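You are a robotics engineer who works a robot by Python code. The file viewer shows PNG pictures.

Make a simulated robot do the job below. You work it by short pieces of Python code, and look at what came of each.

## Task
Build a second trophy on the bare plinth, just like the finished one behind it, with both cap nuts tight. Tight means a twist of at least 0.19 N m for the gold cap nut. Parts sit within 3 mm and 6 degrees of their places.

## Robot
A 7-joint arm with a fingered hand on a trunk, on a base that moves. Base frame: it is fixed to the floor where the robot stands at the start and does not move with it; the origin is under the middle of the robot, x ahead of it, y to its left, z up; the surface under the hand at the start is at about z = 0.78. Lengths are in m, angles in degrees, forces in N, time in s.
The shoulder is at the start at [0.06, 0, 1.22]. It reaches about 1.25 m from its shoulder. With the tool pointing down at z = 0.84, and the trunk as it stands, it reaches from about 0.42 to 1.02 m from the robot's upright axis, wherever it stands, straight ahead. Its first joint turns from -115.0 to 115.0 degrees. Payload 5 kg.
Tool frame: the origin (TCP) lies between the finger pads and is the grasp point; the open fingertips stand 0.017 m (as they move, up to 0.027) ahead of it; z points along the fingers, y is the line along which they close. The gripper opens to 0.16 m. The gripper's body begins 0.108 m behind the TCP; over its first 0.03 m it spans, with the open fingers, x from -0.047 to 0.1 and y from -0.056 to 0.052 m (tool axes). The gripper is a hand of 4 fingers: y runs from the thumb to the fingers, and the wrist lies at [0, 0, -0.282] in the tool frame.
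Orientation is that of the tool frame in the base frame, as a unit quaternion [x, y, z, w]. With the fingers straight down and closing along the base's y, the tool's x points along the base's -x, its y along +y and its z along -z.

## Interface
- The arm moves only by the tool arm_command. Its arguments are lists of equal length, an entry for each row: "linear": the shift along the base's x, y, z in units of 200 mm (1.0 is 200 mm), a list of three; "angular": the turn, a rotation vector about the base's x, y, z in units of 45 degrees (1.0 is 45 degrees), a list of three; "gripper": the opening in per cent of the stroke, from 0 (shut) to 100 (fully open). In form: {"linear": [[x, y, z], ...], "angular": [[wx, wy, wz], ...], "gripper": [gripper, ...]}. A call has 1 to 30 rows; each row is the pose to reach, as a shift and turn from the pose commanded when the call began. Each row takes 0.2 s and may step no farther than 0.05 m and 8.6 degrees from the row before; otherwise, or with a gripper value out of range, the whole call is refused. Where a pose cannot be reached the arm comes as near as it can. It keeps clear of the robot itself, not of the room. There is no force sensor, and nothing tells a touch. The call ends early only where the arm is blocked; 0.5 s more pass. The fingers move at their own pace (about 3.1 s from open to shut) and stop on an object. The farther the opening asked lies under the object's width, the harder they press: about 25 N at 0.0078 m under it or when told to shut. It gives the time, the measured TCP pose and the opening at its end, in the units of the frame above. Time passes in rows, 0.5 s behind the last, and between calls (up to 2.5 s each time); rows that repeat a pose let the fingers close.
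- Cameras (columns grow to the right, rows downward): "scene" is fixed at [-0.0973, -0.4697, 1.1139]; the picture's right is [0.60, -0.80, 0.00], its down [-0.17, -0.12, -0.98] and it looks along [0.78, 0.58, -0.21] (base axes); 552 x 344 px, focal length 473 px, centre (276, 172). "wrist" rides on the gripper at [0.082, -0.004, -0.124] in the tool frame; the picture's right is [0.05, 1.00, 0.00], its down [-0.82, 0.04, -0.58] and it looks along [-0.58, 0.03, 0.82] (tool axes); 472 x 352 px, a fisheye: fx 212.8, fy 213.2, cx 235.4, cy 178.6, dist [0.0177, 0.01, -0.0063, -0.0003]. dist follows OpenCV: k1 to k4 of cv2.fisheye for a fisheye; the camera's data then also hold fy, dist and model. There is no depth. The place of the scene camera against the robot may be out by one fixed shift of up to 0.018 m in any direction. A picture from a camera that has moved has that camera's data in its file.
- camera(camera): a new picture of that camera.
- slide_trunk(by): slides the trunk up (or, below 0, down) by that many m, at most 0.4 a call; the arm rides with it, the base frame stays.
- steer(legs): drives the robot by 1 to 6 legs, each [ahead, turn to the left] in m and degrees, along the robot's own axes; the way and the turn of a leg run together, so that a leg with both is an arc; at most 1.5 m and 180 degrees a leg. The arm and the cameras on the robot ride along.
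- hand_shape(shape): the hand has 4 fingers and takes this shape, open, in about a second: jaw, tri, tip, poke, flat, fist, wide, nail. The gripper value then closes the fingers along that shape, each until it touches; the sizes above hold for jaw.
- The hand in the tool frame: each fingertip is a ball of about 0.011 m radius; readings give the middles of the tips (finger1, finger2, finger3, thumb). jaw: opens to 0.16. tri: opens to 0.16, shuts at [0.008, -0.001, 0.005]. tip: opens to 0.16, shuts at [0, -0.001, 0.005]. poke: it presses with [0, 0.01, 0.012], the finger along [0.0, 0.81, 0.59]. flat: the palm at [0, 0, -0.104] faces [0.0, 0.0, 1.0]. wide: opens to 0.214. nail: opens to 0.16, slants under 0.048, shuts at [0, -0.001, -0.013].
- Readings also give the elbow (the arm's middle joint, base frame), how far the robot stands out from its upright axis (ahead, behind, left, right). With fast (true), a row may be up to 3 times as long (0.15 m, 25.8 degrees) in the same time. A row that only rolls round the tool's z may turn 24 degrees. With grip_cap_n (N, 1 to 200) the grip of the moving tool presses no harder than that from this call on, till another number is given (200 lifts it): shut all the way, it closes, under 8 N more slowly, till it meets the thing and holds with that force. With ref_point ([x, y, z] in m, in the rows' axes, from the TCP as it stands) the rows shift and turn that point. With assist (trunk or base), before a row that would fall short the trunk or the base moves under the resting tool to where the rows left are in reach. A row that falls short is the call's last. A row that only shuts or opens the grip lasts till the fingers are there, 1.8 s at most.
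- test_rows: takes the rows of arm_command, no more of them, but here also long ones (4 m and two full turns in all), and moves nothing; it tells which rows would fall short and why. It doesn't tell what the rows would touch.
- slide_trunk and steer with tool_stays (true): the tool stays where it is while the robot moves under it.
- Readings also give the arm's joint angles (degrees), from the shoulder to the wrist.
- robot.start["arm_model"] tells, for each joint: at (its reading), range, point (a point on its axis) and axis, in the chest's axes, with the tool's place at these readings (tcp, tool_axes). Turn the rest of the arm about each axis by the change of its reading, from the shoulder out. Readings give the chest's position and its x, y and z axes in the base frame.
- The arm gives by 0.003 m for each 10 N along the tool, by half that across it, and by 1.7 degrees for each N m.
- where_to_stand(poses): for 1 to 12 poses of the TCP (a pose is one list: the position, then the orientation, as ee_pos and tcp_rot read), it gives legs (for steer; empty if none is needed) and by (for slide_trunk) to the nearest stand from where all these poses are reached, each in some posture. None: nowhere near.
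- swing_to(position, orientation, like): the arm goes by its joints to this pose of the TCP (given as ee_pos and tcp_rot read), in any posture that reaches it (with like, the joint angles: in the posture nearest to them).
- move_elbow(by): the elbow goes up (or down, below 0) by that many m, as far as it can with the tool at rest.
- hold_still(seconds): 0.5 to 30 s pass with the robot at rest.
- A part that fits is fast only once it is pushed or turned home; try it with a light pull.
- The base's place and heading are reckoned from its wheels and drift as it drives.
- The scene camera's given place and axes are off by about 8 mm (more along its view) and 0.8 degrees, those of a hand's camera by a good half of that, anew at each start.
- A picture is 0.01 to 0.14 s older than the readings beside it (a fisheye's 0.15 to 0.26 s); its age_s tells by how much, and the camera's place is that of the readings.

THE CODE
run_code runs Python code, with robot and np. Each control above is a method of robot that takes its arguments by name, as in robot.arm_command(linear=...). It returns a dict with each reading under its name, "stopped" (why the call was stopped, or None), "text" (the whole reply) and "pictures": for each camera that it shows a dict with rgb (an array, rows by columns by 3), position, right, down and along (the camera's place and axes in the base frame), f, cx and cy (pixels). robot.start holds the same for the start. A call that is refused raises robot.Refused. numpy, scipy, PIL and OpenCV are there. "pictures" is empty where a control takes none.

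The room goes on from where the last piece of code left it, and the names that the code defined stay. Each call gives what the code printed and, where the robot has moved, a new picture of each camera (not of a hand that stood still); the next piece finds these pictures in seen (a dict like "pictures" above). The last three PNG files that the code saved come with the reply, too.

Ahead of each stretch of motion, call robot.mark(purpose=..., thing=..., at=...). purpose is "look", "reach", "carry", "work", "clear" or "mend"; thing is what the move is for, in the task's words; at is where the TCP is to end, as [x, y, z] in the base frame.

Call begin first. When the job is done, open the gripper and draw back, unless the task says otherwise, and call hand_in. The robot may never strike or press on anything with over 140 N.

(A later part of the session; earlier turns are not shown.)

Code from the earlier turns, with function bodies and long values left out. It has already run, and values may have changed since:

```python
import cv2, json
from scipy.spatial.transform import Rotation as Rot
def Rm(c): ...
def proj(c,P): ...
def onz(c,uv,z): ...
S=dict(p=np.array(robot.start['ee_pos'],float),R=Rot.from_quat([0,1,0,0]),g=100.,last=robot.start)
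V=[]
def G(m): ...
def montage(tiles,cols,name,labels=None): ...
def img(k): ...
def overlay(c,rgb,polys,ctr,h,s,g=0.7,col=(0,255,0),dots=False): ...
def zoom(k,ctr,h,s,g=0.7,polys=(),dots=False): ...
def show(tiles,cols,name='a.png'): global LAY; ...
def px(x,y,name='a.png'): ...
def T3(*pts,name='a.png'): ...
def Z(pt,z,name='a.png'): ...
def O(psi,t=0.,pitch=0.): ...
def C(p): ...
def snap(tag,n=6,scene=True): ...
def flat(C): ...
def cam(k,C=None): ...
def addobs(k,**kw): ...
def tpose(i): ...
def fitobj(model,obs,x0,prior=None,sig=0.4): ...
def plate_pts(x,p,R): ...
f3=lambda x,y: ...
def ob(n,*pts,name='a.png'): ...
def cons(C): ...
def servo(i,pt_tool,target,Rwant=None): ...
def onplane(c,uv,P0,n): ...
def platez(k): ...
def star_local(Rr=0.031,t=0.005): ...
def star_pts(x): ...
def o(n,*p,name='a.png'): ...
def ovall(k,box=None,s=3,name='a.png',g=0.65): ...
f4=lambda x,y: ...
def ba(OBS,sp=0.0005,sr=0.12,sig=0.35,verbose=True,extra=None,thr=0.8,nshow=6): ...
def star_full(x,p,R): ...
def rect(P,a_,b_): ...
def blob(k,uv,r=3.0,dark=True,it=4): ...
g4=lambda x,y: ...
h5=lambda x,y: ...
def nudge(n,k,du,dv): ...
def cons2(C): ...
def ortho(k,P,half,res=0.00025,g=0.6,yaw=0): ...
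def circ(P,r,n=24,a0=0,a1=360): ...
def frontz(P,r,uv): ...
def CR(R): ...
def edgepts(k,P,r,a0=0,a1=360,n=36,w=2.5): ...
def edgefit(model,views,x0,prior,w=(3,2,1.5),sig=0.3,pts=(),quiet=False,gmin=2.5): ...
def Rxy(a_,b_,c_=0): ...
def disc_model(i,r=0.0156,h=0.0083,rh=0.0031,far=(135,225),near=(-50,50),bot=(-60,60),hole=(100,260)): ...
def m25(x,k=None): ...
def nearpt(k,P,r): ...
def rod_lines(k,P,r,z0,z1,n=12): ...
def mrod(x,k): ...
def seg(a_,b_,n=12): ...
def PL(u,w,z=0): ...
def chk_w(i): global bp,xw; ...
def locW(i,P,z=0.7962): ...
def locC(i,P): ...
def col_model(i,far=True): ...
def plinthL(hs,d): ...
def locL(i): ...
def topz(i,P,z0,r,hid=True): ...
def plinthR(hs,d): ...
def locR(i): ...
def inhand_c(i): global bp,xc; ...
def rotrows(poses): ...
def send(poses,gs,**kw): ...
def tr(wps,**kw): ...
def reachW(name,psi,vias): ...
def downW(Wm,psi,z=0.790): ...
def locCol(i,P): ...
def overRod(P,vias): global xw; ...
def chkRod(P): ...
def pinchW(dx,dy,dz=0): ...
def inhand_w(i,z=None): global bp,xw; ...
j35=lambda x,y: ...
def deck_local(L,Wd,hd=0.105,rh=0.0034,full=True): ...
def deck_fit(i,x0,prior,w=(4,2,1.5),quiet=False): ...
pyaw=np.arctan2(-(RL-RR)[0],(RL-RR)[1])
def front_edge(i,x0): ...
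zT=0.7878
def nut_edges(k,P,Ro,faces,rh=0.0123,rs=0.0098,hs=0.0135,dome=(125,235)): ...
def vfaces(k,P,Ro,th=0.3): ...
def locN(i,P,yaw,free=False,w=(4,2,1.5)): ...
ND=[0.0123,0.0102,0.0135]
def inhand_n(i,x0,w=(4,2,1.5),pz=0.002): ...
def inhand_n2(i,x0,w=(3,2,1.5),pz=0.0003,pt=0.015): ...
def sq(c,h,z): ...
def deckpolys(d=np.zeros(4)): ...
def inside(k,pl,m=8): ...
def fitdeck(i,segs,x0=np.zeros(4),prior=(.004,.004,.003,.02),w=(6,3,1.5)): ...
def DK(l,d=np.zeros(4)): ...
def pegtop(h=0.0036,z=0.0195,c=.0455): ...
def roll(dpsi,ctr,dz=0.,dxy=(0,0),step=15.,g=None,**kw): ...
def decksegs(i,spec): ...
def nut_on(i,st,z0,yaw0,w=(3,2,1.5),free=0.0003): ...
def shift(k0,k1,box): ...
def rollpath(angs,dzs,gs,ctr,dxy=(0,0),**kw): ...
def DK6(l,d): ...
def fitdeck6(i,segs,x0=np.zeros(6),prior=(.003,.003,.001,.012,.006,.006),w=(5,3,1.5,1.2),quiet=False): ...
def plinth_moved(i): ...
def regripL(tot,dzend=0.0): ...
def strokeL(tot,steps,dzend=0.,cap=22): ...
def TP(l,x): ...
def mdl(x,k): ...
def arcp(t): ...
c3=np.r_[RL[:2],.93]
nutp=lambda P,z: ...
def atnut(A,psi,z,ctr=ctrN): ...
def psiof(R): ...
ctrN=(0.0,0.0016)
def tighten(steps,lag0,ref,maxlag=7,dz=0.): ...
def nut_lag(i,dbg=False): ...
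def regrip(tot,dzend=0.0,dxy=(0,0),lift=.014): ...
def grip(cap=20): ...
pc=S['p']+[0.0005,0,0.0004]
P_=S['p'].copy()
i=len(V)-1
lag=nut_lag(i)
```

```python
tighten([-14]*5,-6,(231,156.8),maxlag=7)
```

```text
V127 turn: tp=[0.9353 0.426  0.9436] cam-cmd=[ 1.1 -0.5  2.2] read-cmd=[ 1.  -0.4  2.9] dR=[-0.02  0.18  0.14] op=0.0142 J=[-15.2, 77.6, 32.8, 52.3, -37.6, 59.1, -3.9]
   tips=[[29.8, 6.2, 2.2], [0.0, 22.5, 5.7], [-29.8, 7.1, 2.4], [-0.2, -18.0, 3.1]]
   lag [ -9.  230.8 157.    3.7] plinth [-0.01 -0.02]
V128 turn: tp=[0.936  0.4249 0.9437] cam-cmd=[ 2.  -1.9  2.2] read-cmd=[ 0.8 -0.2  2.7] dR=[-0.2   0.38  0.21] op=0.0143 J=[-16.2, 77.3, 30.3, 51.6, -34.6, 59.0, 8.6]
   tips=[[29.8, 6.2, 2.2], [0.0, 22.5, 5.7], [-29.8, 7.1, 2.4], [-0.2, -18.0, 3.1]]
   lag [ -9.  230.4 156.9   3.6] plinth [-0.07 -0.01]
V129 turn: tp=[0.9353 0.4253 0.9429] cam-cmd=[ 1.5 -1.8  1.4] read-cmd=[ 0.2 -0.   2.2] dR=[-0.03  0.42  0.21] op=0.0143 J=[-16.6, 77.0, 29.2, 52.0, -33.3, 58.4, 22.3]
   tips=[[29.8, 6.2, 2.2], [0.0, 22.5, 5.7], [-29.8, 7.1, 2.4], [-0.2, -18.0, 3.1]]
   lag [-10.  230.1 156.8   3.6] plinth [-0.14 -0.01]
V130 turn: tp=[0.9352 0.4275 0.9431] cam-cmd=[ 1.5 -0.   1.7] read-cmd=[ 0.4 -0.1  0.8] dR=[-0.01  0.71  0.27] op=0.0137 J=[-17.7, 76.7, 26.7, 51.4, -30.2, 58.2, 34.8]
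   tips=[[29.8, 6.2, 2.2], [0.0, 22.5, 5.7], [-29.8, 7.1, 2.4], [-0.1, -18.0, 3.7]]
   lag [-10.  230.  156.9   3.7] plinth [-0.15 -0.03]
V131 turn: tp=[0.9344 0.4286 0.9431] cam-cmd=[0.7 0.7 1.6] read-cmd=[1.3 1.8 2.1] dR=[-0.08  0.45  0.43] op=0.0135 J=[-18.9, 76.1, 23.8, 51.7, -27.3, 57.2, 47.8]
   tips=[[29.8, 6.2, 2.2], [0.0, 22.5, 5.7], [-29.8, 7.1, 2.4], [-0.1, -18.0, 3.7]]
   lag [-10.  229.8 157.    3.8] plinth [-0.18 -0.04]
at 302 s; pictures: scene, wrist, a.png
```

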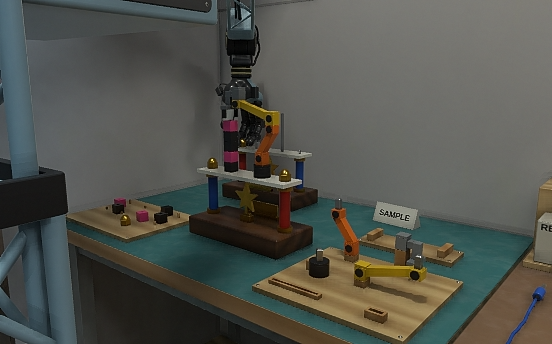

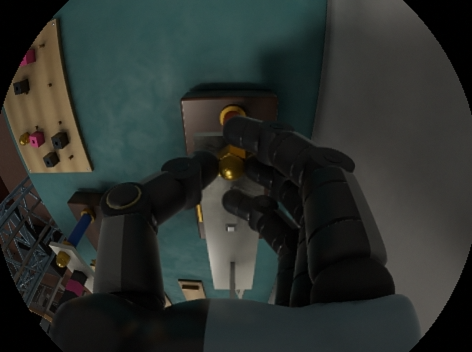

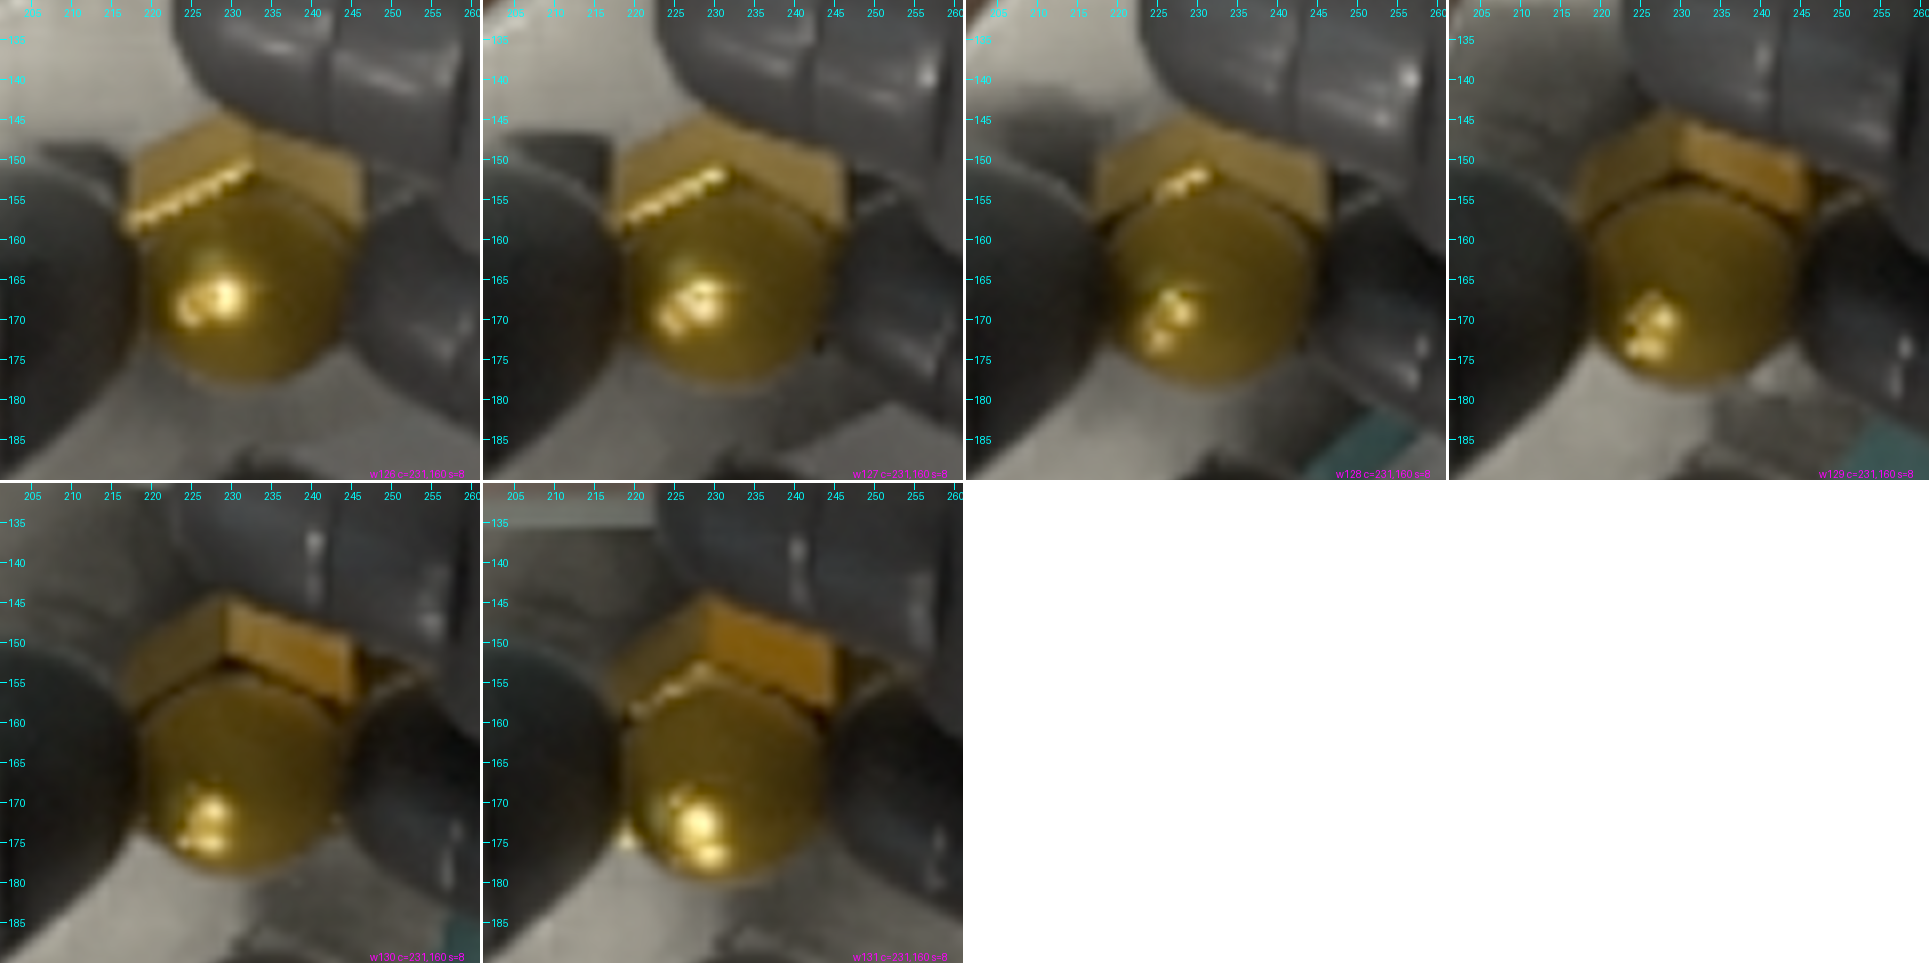

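```python
tighten([-11]*4,-10,(230,157),maxlag=8)
print([ (j,shift('s123','s%d'%j,(298,183,324,210))[0]) for j in range(126,len(V))])
```

```text
V132 turn: tp=[0.9343 0.4298 0.9421] cam-cmd=[0.5 1.6 0.7] read-cmd=[1.4 2.3 2.3] dR=[0.08 0.34 0.13] op=0.0134 J=[-19.8, 75.7, 21.7, 51.8, -24.7, 56.7, 57.9]
   tips=[[29.8, 6.2, 2.2], [0.0, 22.5, 5.7], [-29.8, 7.1, 2.4], [-0.1, -18.0, 3.7]]
   lag [-10.  230.3 157.2   4. ] plinth [-0.02 -0.02]
V133 turn: tp=[0.9341 0.4304 0.9422] cam-cmd=[0.2 1.9 0.8] read-cmd=[1.4 2.5 2.4] dR=[0.13 0.44 0.32] op=0.0134 J=[-19.9, 75.9, 21.2, 51.6, -24.1, 56.5, 68.4]
   tips=[[29.8, 6.2, 2.2], [0.0, 22.5, 5.7], [-29.8, 7.1, 2.4], [-0.1, -18.0, 3.7]]
   lag [-10.  230.6 157.1   4. ] plinth [-0.01 -0.01]
V134 turn: tp=[0.9366 0.4312 0.9434] cam-cmd=[2.5 2.5 1.9] read-cmd=[2.3 3.4 0.7] dR=[0.31 0.25 0.4 ] op=0.0134 J=[-20.9, 75.7, 19.0, 51.3, -21.5, 56.2, 78.2]
   tips=[[29.8, 6.2, 2.2], [0.0, 22.6, 6.1], [-29.8, 7.1, 2.4], [-0.1, -18.0, 3.7]]
   lag [-12.  231.7 157.5   4. ] plinth [-0.04  0.02]
V135 turn: tp=[0.9368 0.4316 0.9425] cam-cmd=[2.6 2.7 1.1] read-cmd=[2.4 3.7 1.4] dR=[0.38 0.06 0.47] op=0.0133 J=[-21.8, 75.4, 16.7, 51.4, -19.0, 55.5, 88.0]
   tips=[[29.8, 6.2, 2.2], [0.0, 22.6, 6.1], [-29.8, 7.1, 2.4], [-0.7, -16.5, 4.3]]
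   lag [-12.  231.4 157.4   3.9] plinth [-0.09  0.05]
[(126, array([ 0.  , -0.01])), (127, array([-0.02, -0.04])), (128, array([-0.07, -0.05])), (129, array([-0.14, -0.06])), (130, array([-0.18, -0.05])), (131, array([-0.2 , -0.06])), (132, array([-0.19, -0.09])), (133, array([-0.2 , -0.07])), (134, array([-0.22, -0.03])), (135, array([-0.23, -0.04]))]
at 305 s; pictures: scene, wrist, a.png
```

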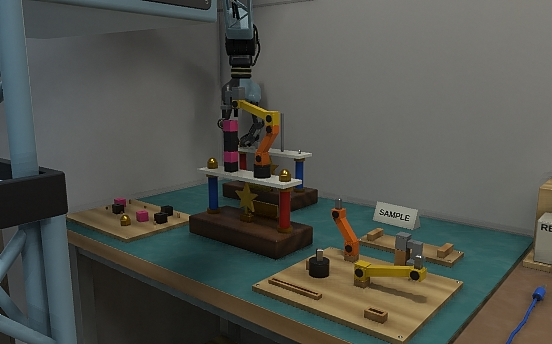

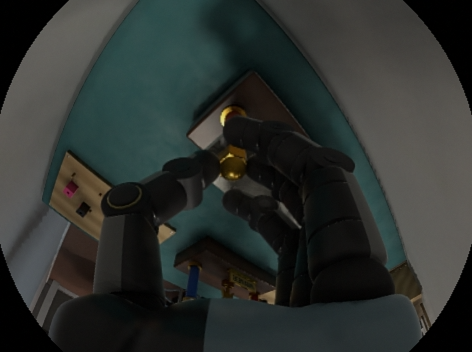

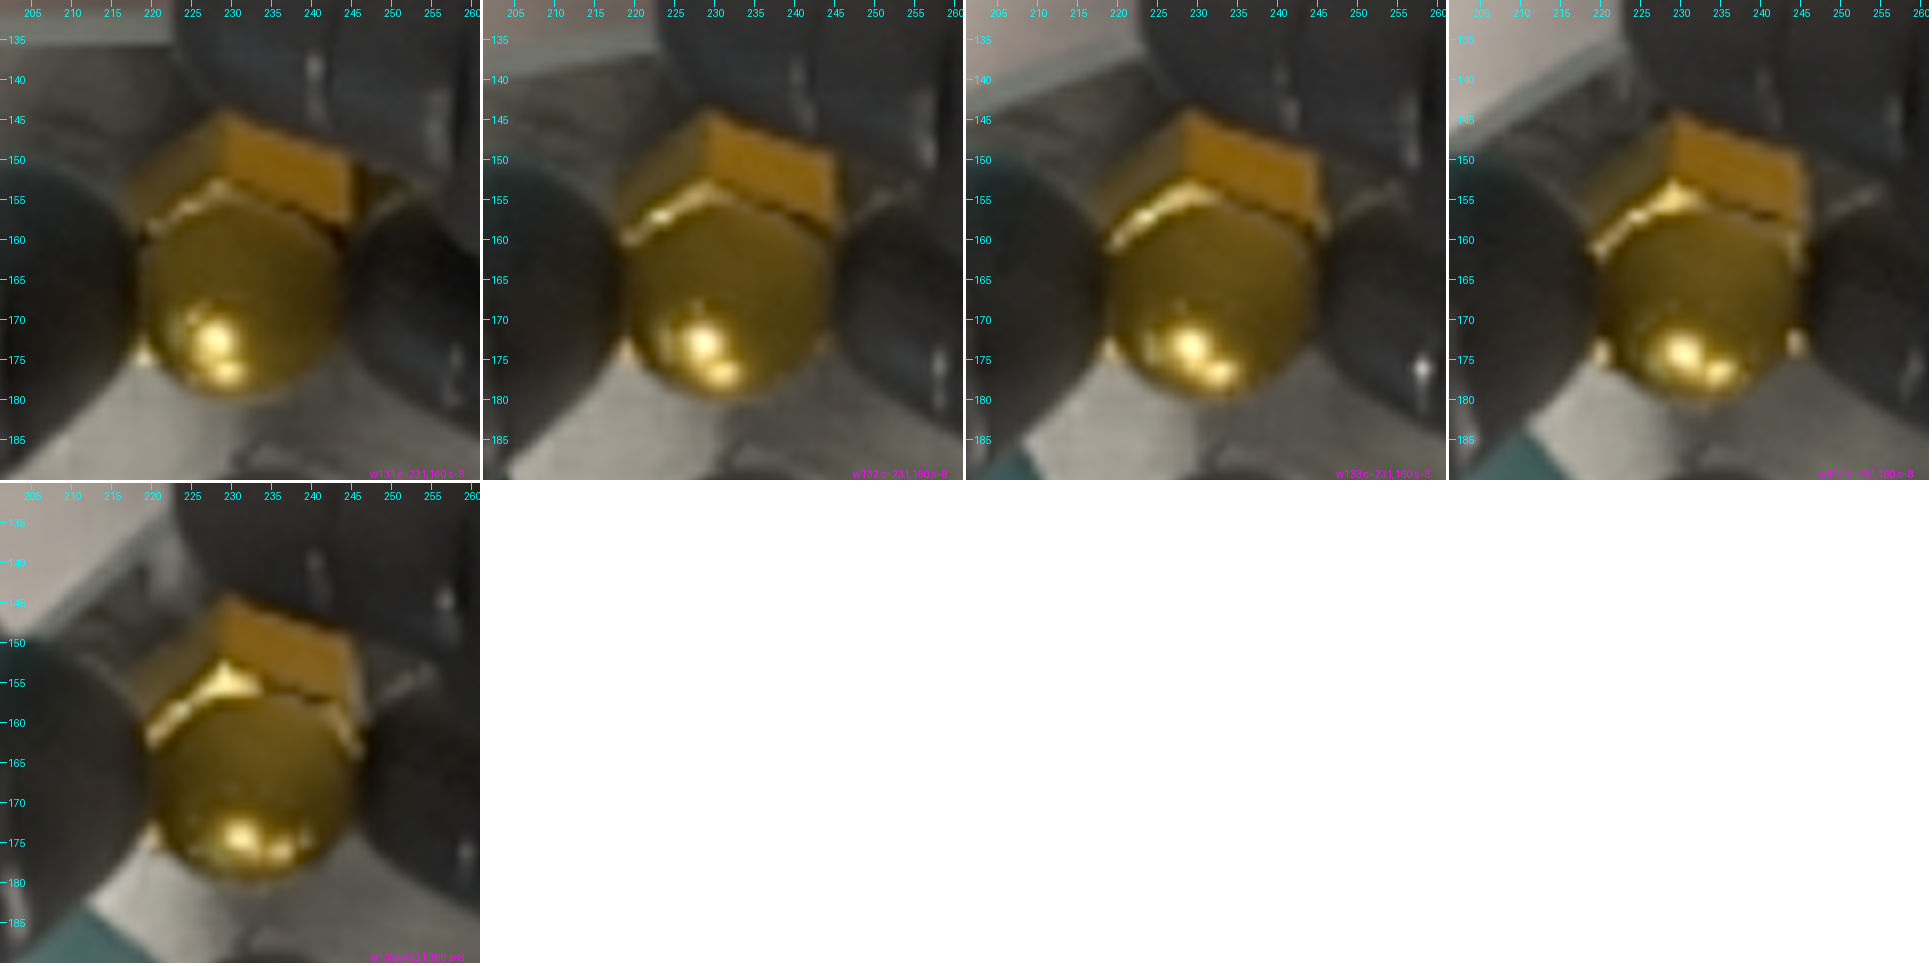

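```python
def height(i,psi,lag=0,show_=False):
    sp=[('-x',.0,.092),('+x',.10,.112)]+([('+x',-.02,.02)] if psi>-10 else [('+x',-.05,-.02)])
    xd,md=fitdeck6(i,decksegs(i,sp),x0=[0.001,0,-.001,0,0,0],prior=(.003,.001,.001,.03,.002,.002),quiet=True)
    st=DK6([0,.105,0],xd); dy=Rot.from_euler('z',pyaw).apply([0,1,0]); k='w%d'%i
    fs=vfaces(k,st,Rxy(0,0,np.radians(psi+180-lag)))
    m=lambda x,k=k:nut_edges(k,st+dy*x[2]+[0,0,x[0]],Rxy(0,0,x[1]),fs,*ND)
    x=edgefit(m,[k],np.array([0.0,np.radians(psi+180-lag),0]),np.array([.004,.3,.003]),w=(3,2,1.5),quiet=True); print(i,'height',round(x[0]*1000,2),'dy',round(x[2]*1000,1),xd.round(4))
    return zoom(k,(232,155),38,5,polys=m(x)+md,dots=True)
T=[height(107,0),height(120,2,13),height(121,-7,5),height(122,-7,5),height(123,-7,4)]
T+=[zoom(k,c3,9.5,20) for k in('s107','s98','s120','s123','s135')]
show(T,5)
```

```text
107 height -0.39 dy -0.3 [ 0.0016 -0.     -0.0005 -0.0043  0.0004 -0.0001]
120 height -0.51 dy 0.2 [ 0.002   0.     -0.0003  0.0062 -0.     -0.0001]
121 height -0.97 dy -1.1 [ 0.0005  0.     -0.0018  0.0044  0.      0.0002]
122 height -1.14 dy -0.3 [ 0.0015 -0.     -0.0023 -0.0004  0.0003  0.0003]
123 height -0.81 dy -1.8 [ 0.0017 -0.     -0.0006  0.0031  0.0001 -0.0001]
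at 305 s; pictures: a.png
```

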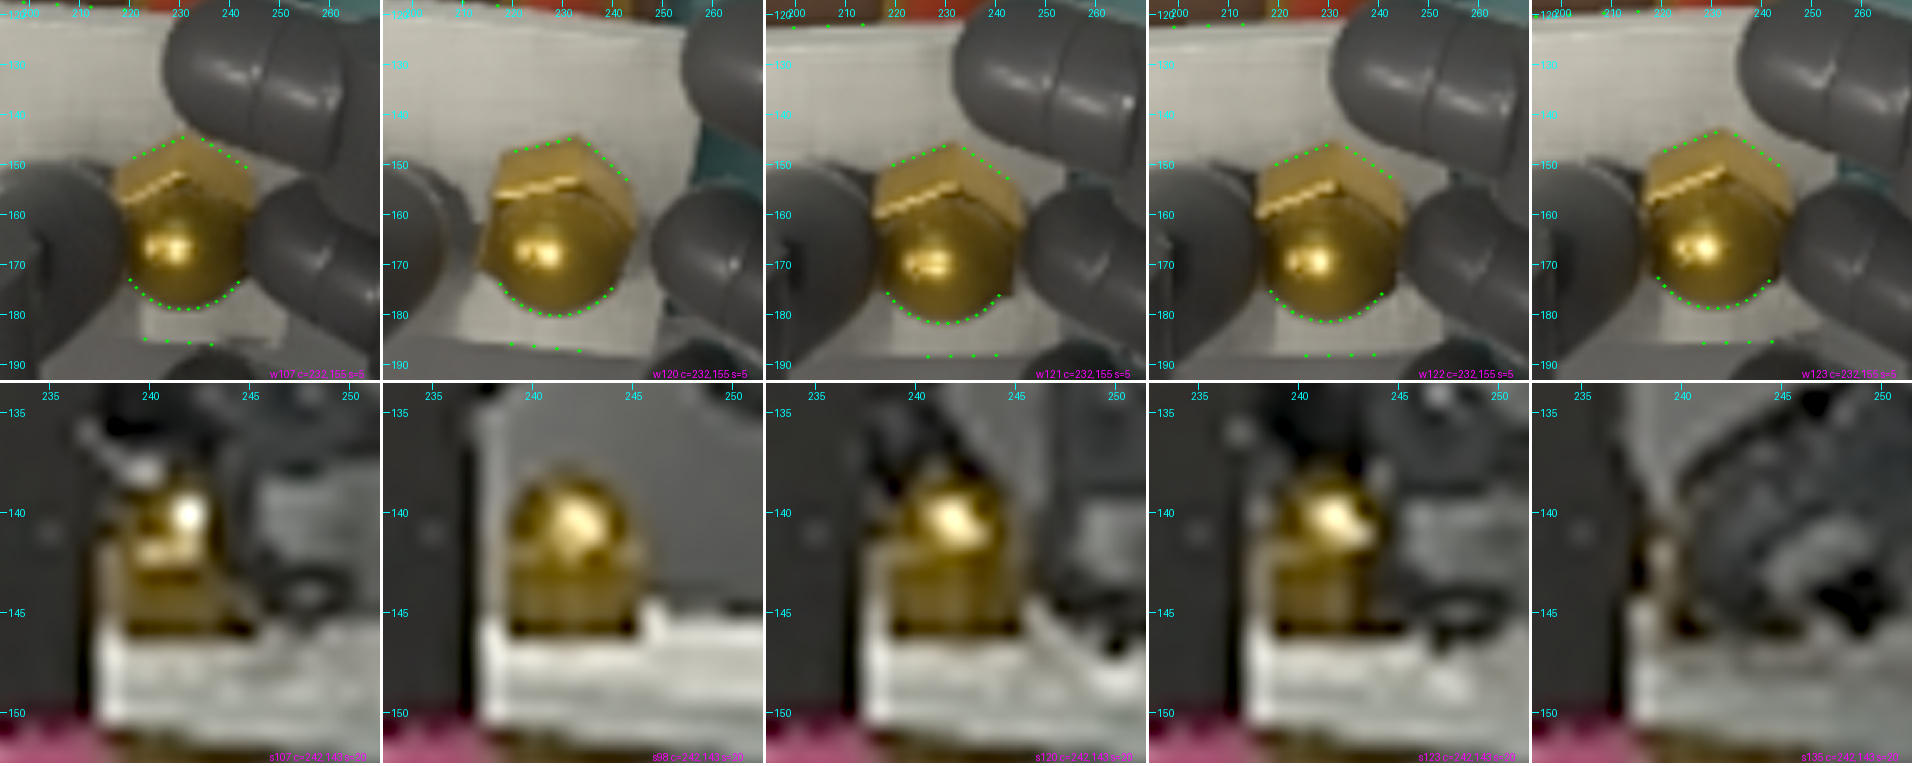

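```python
P_=S['p'].copy()
send([(P_+[0,0,d],S['R']) for d in(.002,.004,.0055,.0065)],[G(.0)]*4)
snap('pull'); i=len(V)-1; print(nut_lag(i),shift('s135','s%d'%i,(298,183,324,210)),shift('s135','s%d'%i,(220,180,240,200)))
show([zoom('w135',(225,150),45,8),zoom('w%d'%i,(225,150),45,8),zoom('s135',(240,160),36,10),zoom('s%d'%i,(240,160),36,10)],2)
```

```text
V136 pull: tp=[0.936  0.432  0.9458] cam-cmd=[ 1.7  3.  -2.2] read-cmd=[ 1.6  4.8 -1.7] dR=[0.57 0.27 0.34] op=0.0109 J=[-21.8, 75.0, 16.8, 51.8, -18.8, 55.6, 88.1]
   tips=[[30.4, 5.5, 2.0], [0.3, 23.7, 7.8], [-29.7, 6.0, 2.0], [0.1, -15.8, 3.5]]
(-12.0, 232.1, 157.5, 3.71) (array([0.  , 0.01]), 0.9995) (array([0., 0.]), 0.9986)
at 306 s; pictures: scene, wrist, a.png
```

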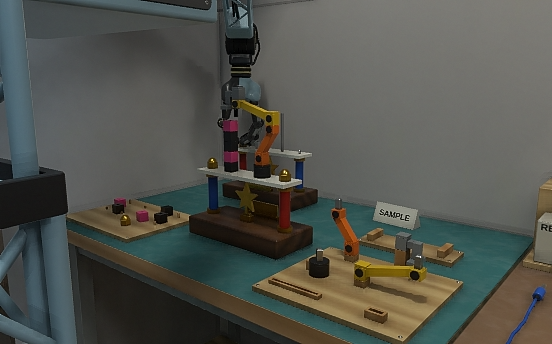

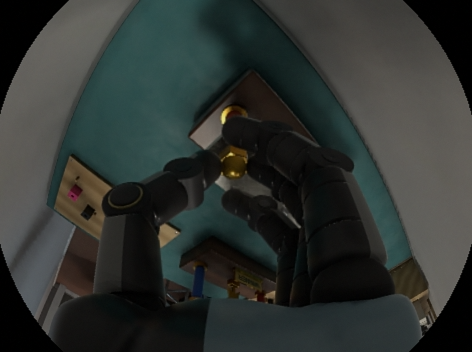

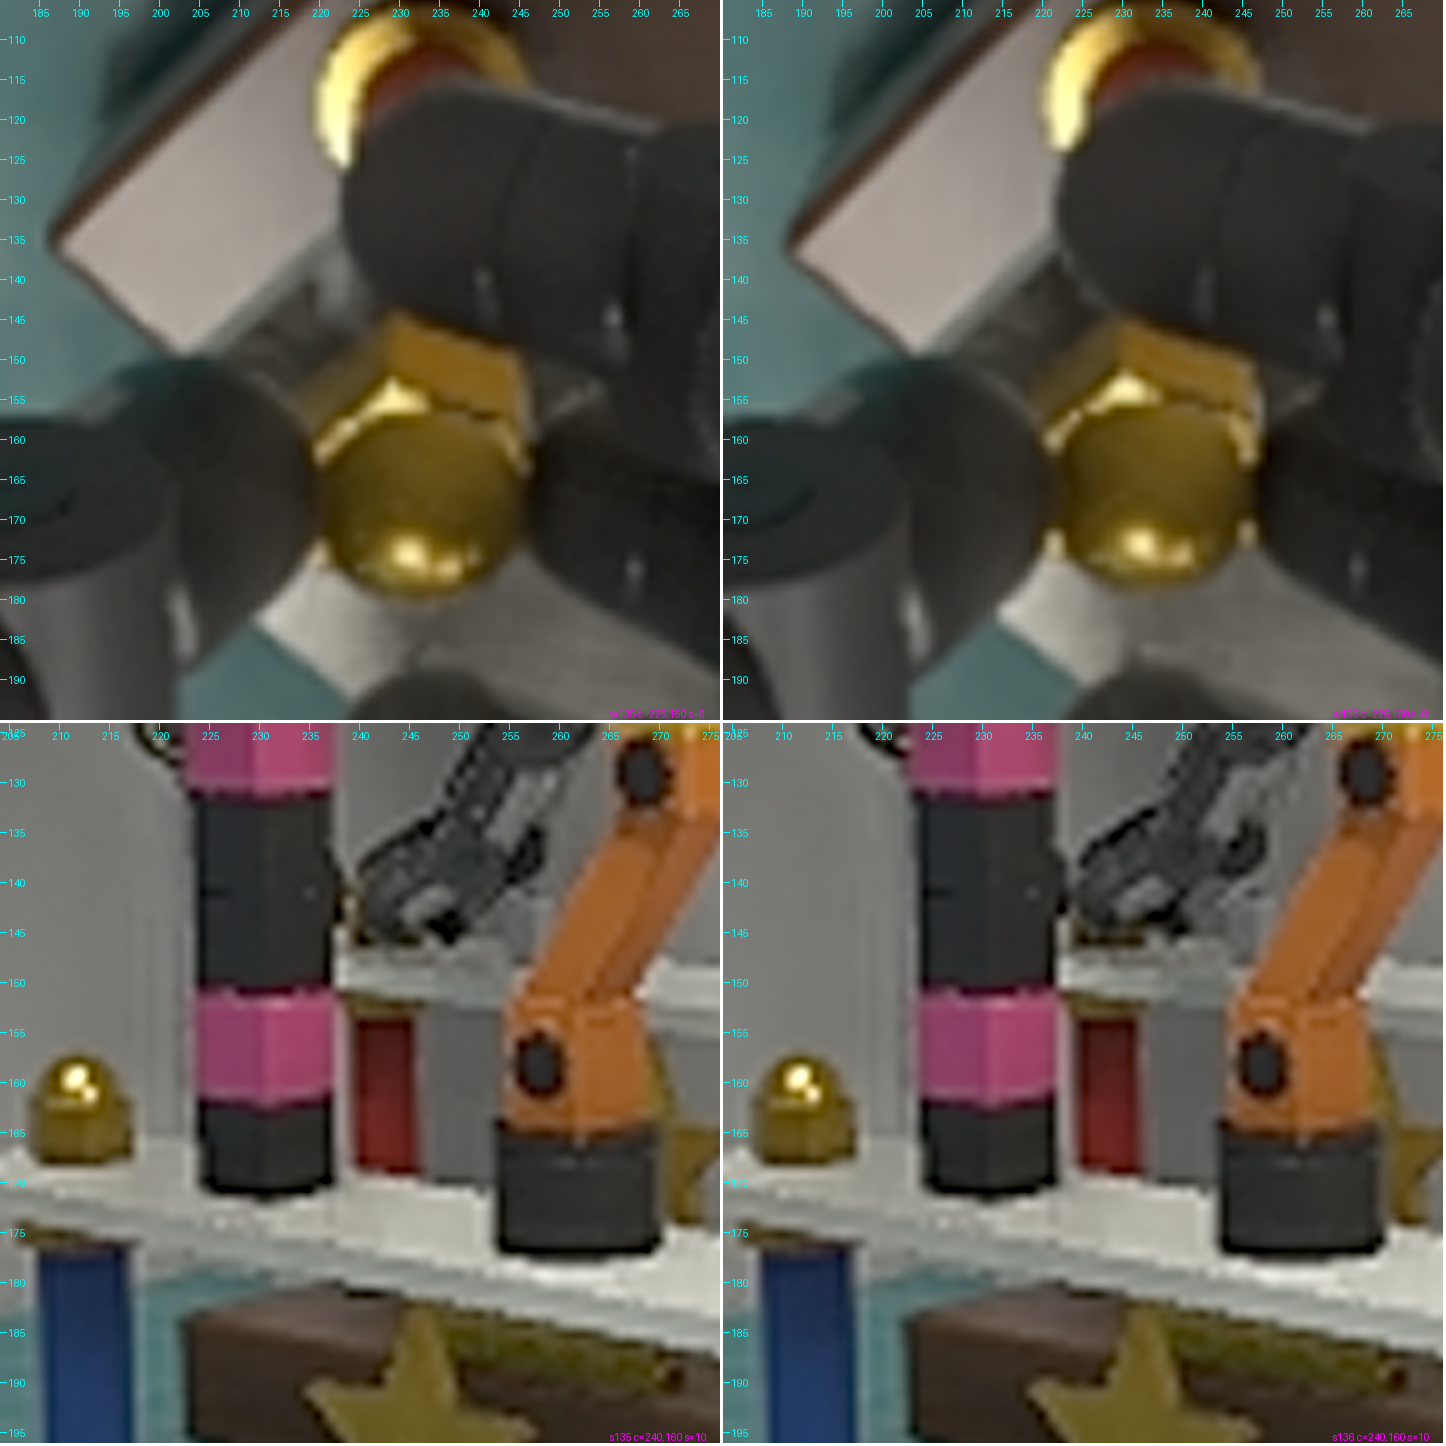

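```python
print(S['p']+S['R'].apply(np.r_[ctrN,0]))
def regrip2(tot,zend,dxy=(0,0),ztop=0.957):
    angs=[0,2,10]+list(np.linspace(10,tot-15,int(np.ceil((tot-25)/22))+1)[1:])+[tot-7,tot-2,tot]
    k=len(angs)-6; z0=S['p'][2]; top=ztop-z0; e=zend-z0
    dzs=np.r_[min(top,max(.001,.9465-z0)),top-.003,top,np.minimum(top,max(e+.007,top-0.001*k)+0.001*np.arange(k)[::-1]),e+.004,e+.001,e]
    rollpath(angs,dzs,[.022,.028,.034]+[.036]*(len(angs)-5)+[.033,.027],ctrN,dxy=dxy)
def grip2(cap=25,pre=0.003):
    P_=S['p'].copy()
    send([(P_,S['R'])]*4,[G(.016),G(.003),G(.002),G(.0)],grip_cap_n=cap)
    t=np.array(S['last']['fingertips']); print((t*1000).round(1).tolist())
    if max(t[0,1],t[2,1])>0.018 or t[1,1]-t[3,1]>0.0445: print('fingers stalled'); snap('stalled',n=3); return None
    send([(P_+[0,0,-d*pre],S['R']) for d in(.4,.8,1,1)],[G(.0)]*4)
    snap('gripped',n=3); lag=nut_lag(len(V)-1); print('lag',lag); return lag
regrip2(252,0.9458,dxy=(-0.002,0.0002))
lag=grip2()
show([zoom('w%d'%(len(V)-1),(231,160),30,12)],1)
```

```text
[0.9353 0.4277 0.9479]
[[31.1, 7.0, 1.4], [0.1, 22.9, 7.2], [-29.7, 9.4, 1.9], [-0.2, -18.2, 3.7]]
V137 gripped: tp=[0.9405 0.4298 0.9442] cam-cmd=[5.7 1.4 1.4] read-cmd=[5.2 1.4 2.3] dR=[ 0.09 -0.6   0.03] op=0.0154 J=[-8.6, 83.7, 54.3, 51.9, -61.3, 66.9, -148.1]
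   tips=[[31.1, 7.0, 1.4], [0.1, 22.9, 7.2], [-29.8, 8.4, 2.3], [-0.2, -18.2, 3.7]]
lag (-8.0, 230.8, 156.1, 3.28)
at 312 s; pictures: scene, wrist, a.png
```

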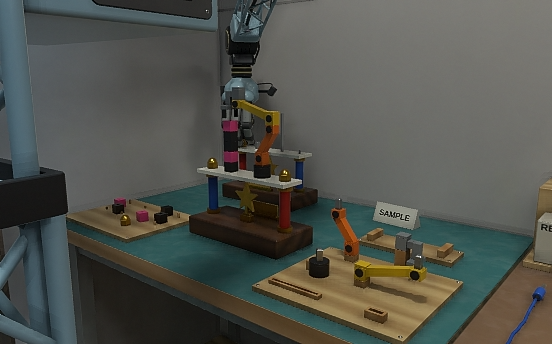

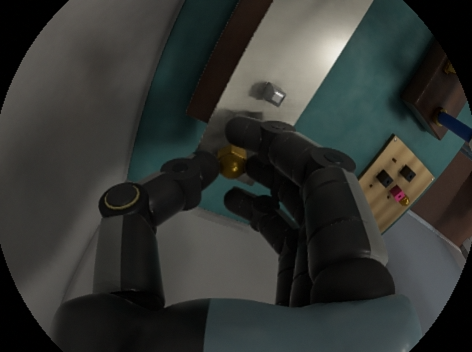

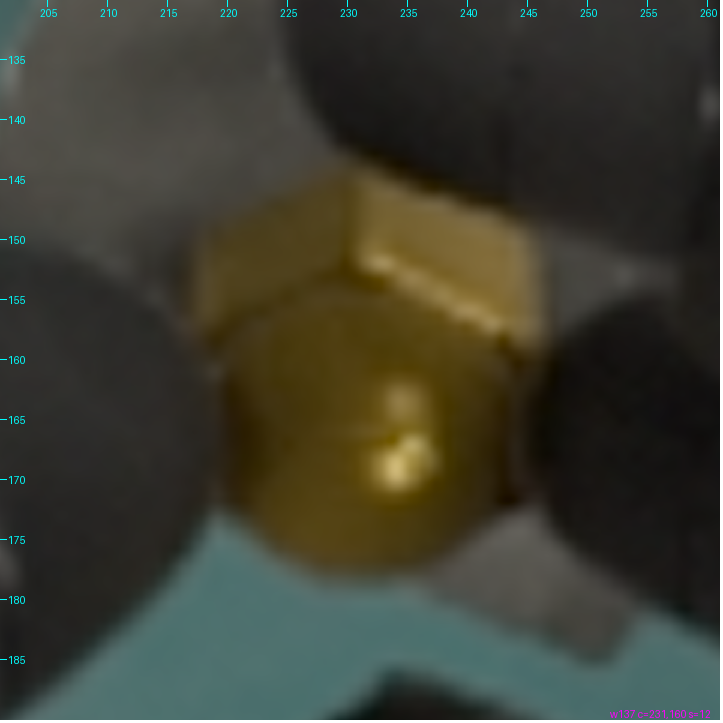

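```python
def nut_lag(i,umax=0.):
    I=np.array(img('w%d'%i),np.float32); f=8; u_0,v_0=200,134
    ch=cv2.resize((I[...,0]*.6+I[...,1]*.4-I[...,2])[v_0:194,u_0:264],None,fx=f,fy=f,interpolation=cv2.INTER_CUBIC)
    fg=np.percentile(ch[22*f:42*f,24*f:40*f],30); m=(ch>0.55*fg).astype(np.uint8)
    n,lab,stt,cen=cv2.connectedComponentsWithStats(m); m=lab==lab[32*f,31*f]; ys,xs=np.nonzero(m)
    u0=xs[ys>ys.max()-5*f].mean(); vb=ys.max()/f
    Y=cv2.resize(I[v_0:194,u_0:264,0]-I[v_0:194,u_0:264,2]*0.9,None,fx=f,fy=f,interpolation=cv2.INTER_CUBIC); gy=cv2.Sobel(cv2.GaussianBlur(Y,(0,0),4),cv2.CV_32F,0,1); gy=np.sqrt(np.clip(gy,0,None))
    us=np.arange(-11.5,umax+.1,.25); best=(-1,)
    for th in np.arange(-30,30,1.):
        a=np.radians(th+60*np.arange(-2,3)); a=a[abs(a)<np.radians(92)]; U=15.2*np.sin(a); W=-12.9*np.cos(a); w=np.interp(us,U,W)+0.03*us
        for dv in np.arange(-24.5,-21.4,.125):
            s_=gy[np.clip(((vb+dv+w)*f).astype(int),0,None),((us+.8)*f+u0).astype(int)].mean()
            if s_>best[0]: best=(s_,th,dv)
    return float(best[1]),round(float(u0/f+u_0-.5),1),round(float(vb-23+v_0-.5),1),round(float(best[0]),2)
for i in list(range(115,138)): print(i,nut_lag(i)[:3],end=' | ')
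```

```text
115 (-7.0, 230.8, 155.0) | 116 (0.0, 231.2, 155.4) | 117 (-4.0, 232.0, 154.2) | 118 (-13.0, 231.1, 152.8) | 119 (-21.0, 229.8, 151.6) | 120 (15.0, 228.1, 156.6) | 121 (4.0, 229.1, 158.8) | 122 (4.0, 229.1, 158.0) | 123 (3.0, 230.0, 155.4) | 124 (3.0, 231.1, 155.1) | 125 (-18.0, 231.4, 155.2) | 126 (-14.0, 230.9, 155.4) | 127 (-12.0, 230.8, 155.5) | 128 (-10.0, 230.4, 155.9) | 129 (-14.0, 230.1, 156.0) | 130 (-11.0, 230.0, 156.9) | 131 (-8.0, 229.8, 157.8) | 132 (-9.0, 230.3, 157.8) | 133 (-12.0, 230.6, 157.6) | 134 (-14.0, 231.7, 157.8) | 135 (-12.0, 231.4, 157.4) | 136 (-18.0, 232.1, 156.0) | 137 (-6.0, 230.8, 154.6) |
at 312 s; pictures: none, as the robot has not moved
```

```python
def nut_lag(i):
    k='w%d'%i; I=np.array(img(k),np.float32); f=8; u_0,v_0=200,134
    ch=cv2.resize((I[...,0]*.6+I[...,1]*.4-I[...,2])[v_0:194,u_0:264],None,fx=f,fy=f,interpolation=cv2.INTER_CUBIC)
    fg=np.percentile(ch[22*f:42*f,24*f:40*f],30); m=(ch>0.55*fg).astype(np.uint8)
    n,lab,stt,cen=cv2.connectedComponentsWithStats(m); m=lab==lab[32*f,31*f]; ys,xs=np.nonzero(m)
    u0=xs[ys>ys.max()-5*f].mean()/f+u_0-.5; vb=ys.max()/f+v_0-.5
    Y=cv2.GaussianBlur(cv2.resize(np.log(I[v_0:194,u_0:264,0]+8),None,fx=f,fy=f,interpolation=cv2.INTER_CUBIC),(0,0),3); gx=cv2.Sobel(Y,cv2.CV_32F,1,0); gy=cv2.Sobel(Y,cv2.CV_32F,0,1)
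    Jxx,Jxy,Jyy=[cv2.GaussianBlur(a,(0,0),4) for a in(gx*gx,gx*gy,gy*gy)]
    p,R=tpose(i); c_=cam(k); P=p+R.apply([0.0005,0.002,0.0228]); Rb=R*Rot.from_euler('x',180,degrees=True)
    dm=proj(c_,nut_edges(k,P,Rb,[],*ND)[0]); off=np.array([u0+.7-dm[dm[:,1].argmax()-1:dm[:,1].argmax()+2,0].mean()*0-dm[:,0].mean(),vb+.6-dm[:,1].max()])
    best=(-1,); f1=V[i]['tips'][0][1]
    for th in np.arange(-30,30,1.):
        cs=[np.array([np.cos(a),-np.sin(a),0])*.0123 for a in np.radians(th+60*np.arange(-2,3))]; an=th+60*np.arange(-2,3); E=[]
        for j in range(4):
            if abs(an[j]+30)<66: E+=[seg(cs[j]*.9+cs[j+1]*.1,cs[j]*.1+cs[j+1]*.9,10)+[0,0,z] for z in(0,.0114)]
        for j in range(5):
            if abs(an[j])<92: E.append(seg(cs[j]+[0,0,.002],cs[j]+[0,0,.009],5))
        U=[proj(c_,P+Rb.apply(e)) for e in E]; N=np.concatenate([np.tile((u[-1]-u[0])[::-1]*[-1,1]/np.linalg.norm(u[-1]-u[0]),(len(u),1)) for u in U]); U=np.concatenate(U)+off
        for du in(-.5,0,.5):
            for dv in(-1,-.5,0,.5,1):
                Q=U+[du,dv]; ok=~((Q[:,0]>227)&(Q[:,1]<147.3+0.3*(Q[:,0]-232)))|(f1>0.0115); x_=((Q[ok,0]-u_0+.5)*f).astype(int); y_=((Q[ok,1]-v_0+.5)*f).astype(int); n_=N[ok]
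                a=Jxx[y_,x_]*n_[:,0]**2+2*Jxy[y_,x_]*n_[:,0]*n_[:,1]+Jyy[y_,x_]*n_[:,1]**2; t=Jxx[y_,x_]+Jyy[y_,x_]+1e-9
                s_=(t**.25*(a/t)**6).mean()
                if s_>best[0]: best=(s_,th,du,dv)
    return float(best[1]),round(float(u0),1),round(float(vb-23),1),round(float(best[0]),2)
for i in list(range(115,138)): print(i,nut_lag(i)[:3],end=' | ')
```

```text
115 (-7.0, 230.8, 155.0) | 116 (-1.0, 231.2, 155.4) | 117 (-2.0, 232.0, 154.2) | 118 (-13.0, 231.1, 152.8) | 119 (-17.0, 229.8, 151.6) | 120 (13.0, 228.1, 156.6) | 121 (4.0, 229.1, 158.8) | 122 (1.0, 229.1, 158.0) | 123 (2.0, 230.0, 155.4) | 124 (0.0, 231.1, 155.1) | 125 (-2.0, 231.4, 155.2) | 126 (0.0, 230.9, 155.4) | 127 (1.0, 230.8, 155.5) | 128 (-2.0, 230.4, 155.9) | 129 (-6.0, 230.1, 156.0) | 130 (-7.0, 230.0, 156.9) | 131 (-6.0, 229.8, 157.8) | 132 (-10.0, 230.3, 157.8) | 133 (-11.0, 230.6, 157.6) | 134 (-14.0, 231.7, 157.8) | 135 (-14.0, 231.4, 157.4) | 136 (-15.0, 232.1, 156.0) | 137 (-5.0, 230.8, 154.6) |
at 312 s; pictures: none, as the robot has not moved
```

```python
tighten([-15]*8,-3,(230.8,155),maxlag=13)
```

```text
V138 turn: tp=[0.941  0.4299 0.946 ] cam-cmd=[6.1 1.9 3.2] read-cmd=[5.4 1.5 2.3] dR=[-0.01 -0.79  0.06] op=0.0146 J=[-9.2, 82.8, 52.2, 52.1, -59.3, 65.9, -133.4]
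   tips=[[31.1, 7.0, 1.4], [-0.1, 22.2, 7.1], [-29.8, 8.4, 2.3], [-0.5, -17.4, 3.1]]
   lag [-15.  231.6 154.    0.3] plinth [-0.03 -0.03]
V139 turn: tp=[0.9411 0.4296 0.9455] cam-cmd=[6.2 2.  2.8] read-cmd=[5.9 2.9 2.7] dR=[-0.23 -0.55  0.14] op=0.0147 J=[-9.9, 82.2, 50.1, 51.7, -56.9, 65.5, -119.5]
   tips=[[31.1, 7.0, 1.4], [-0.1, 22.2, 7.1], [-29.8, 8.4, 2.3], [-0.5, -17.4, 3.1]]
   lag [-28.  231.3 153.5   0.2] plinth [-0.01 -0.03]
at 314 s; pictures: scene, wrist, a.png
```

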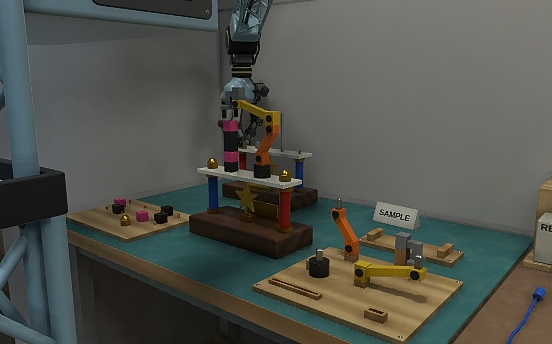

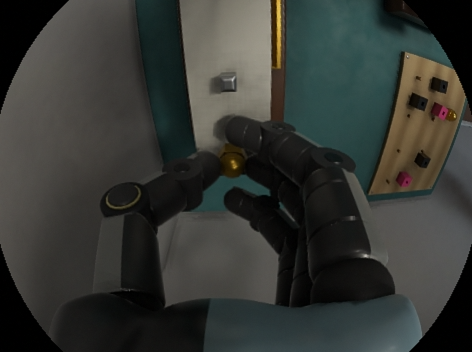

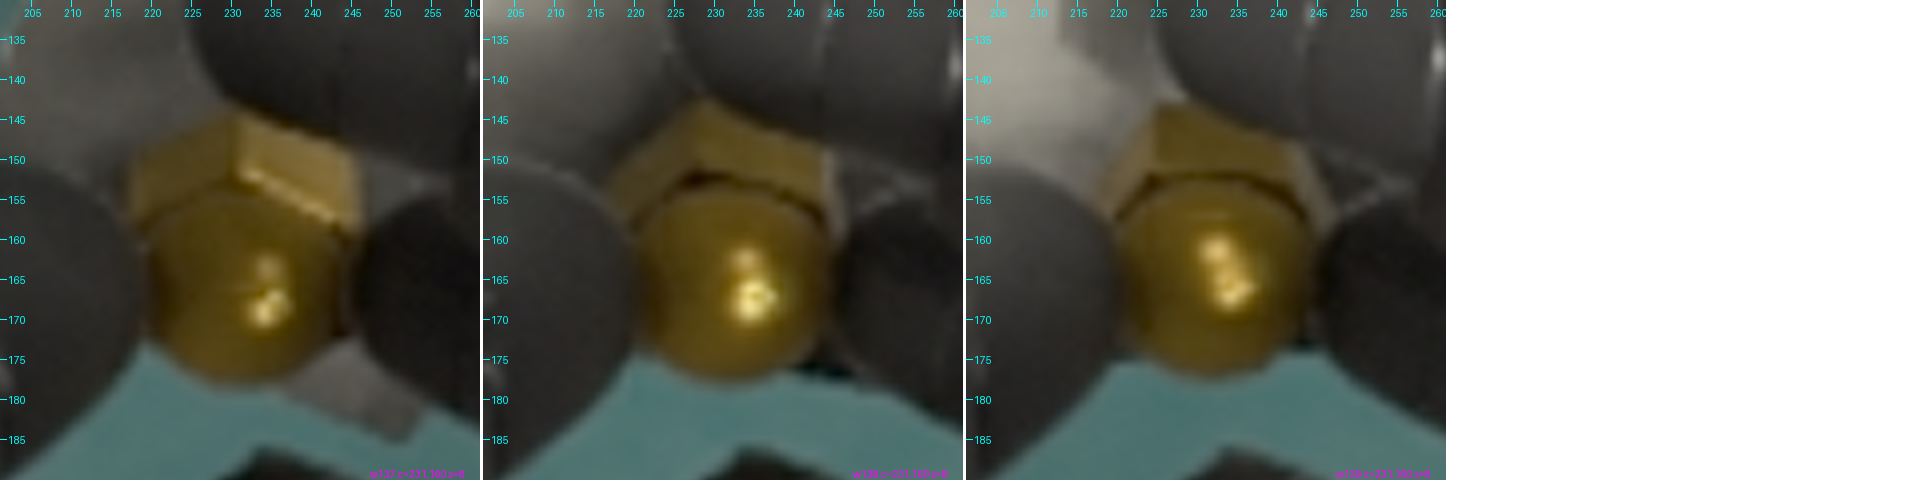

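```python
def toolgrid(i,xs=(0,)):
    p,R=tpose(i); L=[]
    for x in xs:
        for y in(-.07,-.06,-.05,-.04,0,.04,.05,.06,.07): L.append(p+R.apply(seg([x,y,-.12],[x,y,.02],15)))
    return L
T=[zoom('s%d'%i,tpose(i)[0]+[0,0,.055],32,10,polys=toolgrid(i),dots=True,g=.55) for i in(105,119,98)]
T+=[zoom('s%d'%i,tpose(i)[0]+[0,0,.055],40,8,polys=toolgrid(i),dots=True,g=.55) for i in(75,76,77)]
show(T,3); print([round(psiof(tpose(i)[1])) for i in(105,119,98,75,76,77)])
```

```text
[30, 30, 15, 84, 85, 85]
at 314 s; pictures: a.png
```

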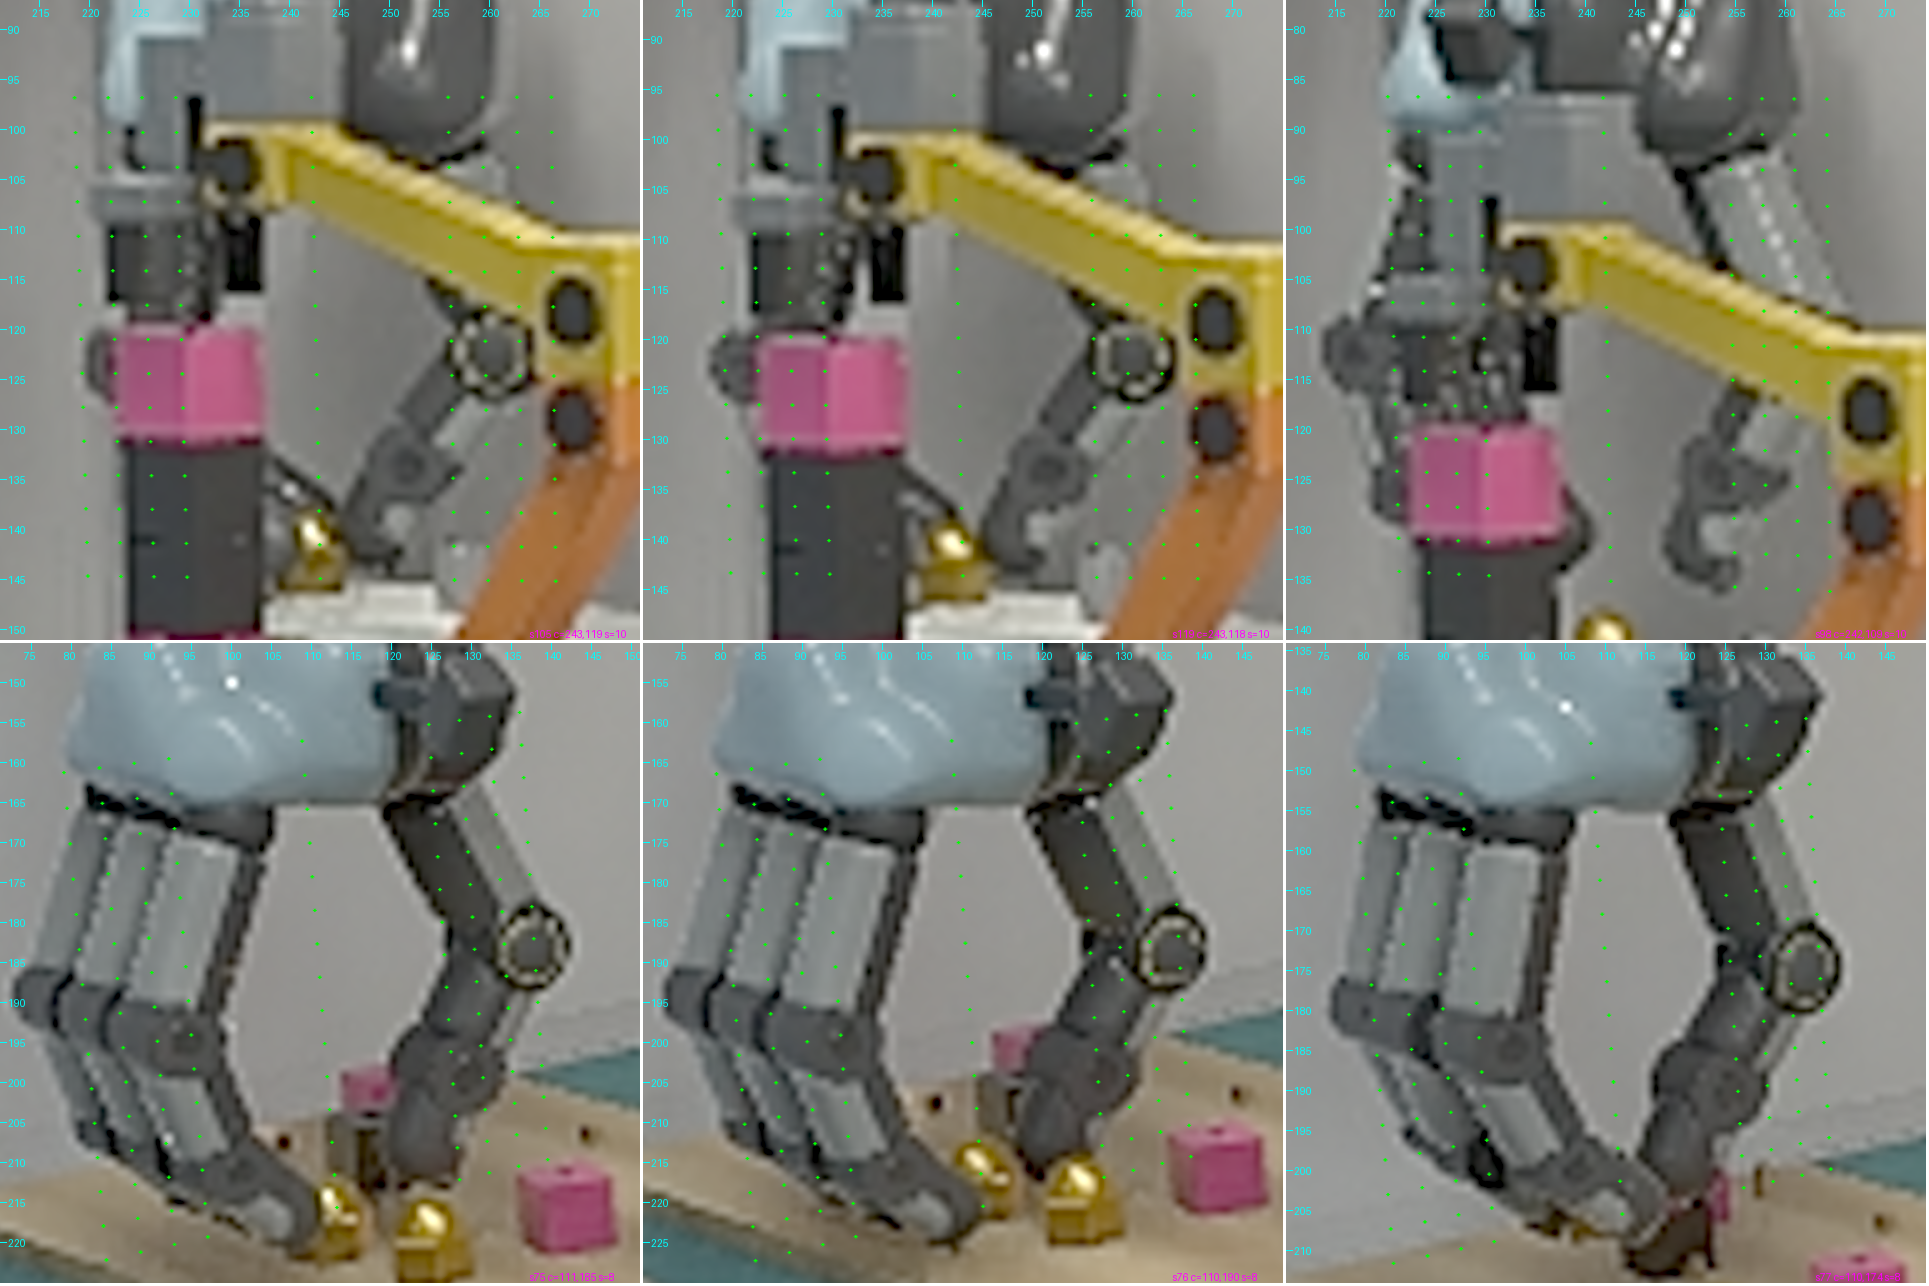

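```python
pins=[onz(cam('w77'),np.array(u,float),zT+0.006) for u in[(167,39),(92,52),(106,121),(173,118),(123,177),(189,221)]]
print(np.round(pins,4))
o1=ortho('w77',[0.57,0.47,zT],0.13,res=0.0003); o2=ortho('w74',[0.57,0.47,zT],0.13,res=0.0003)
montage([o1,o2],2,'a.png')
```

```text
[[0.5658 0.38   0.7938]
 [0.6373 0.3765 0.7938]
 [0.6391 0.4442 0.7938]
 [0.5693 0.449  0.7938]
 [0.6408 0.5109 0.7938]
 [0.5747 0.5803 0.7938]]
at 314 s; pictures: a.png
```

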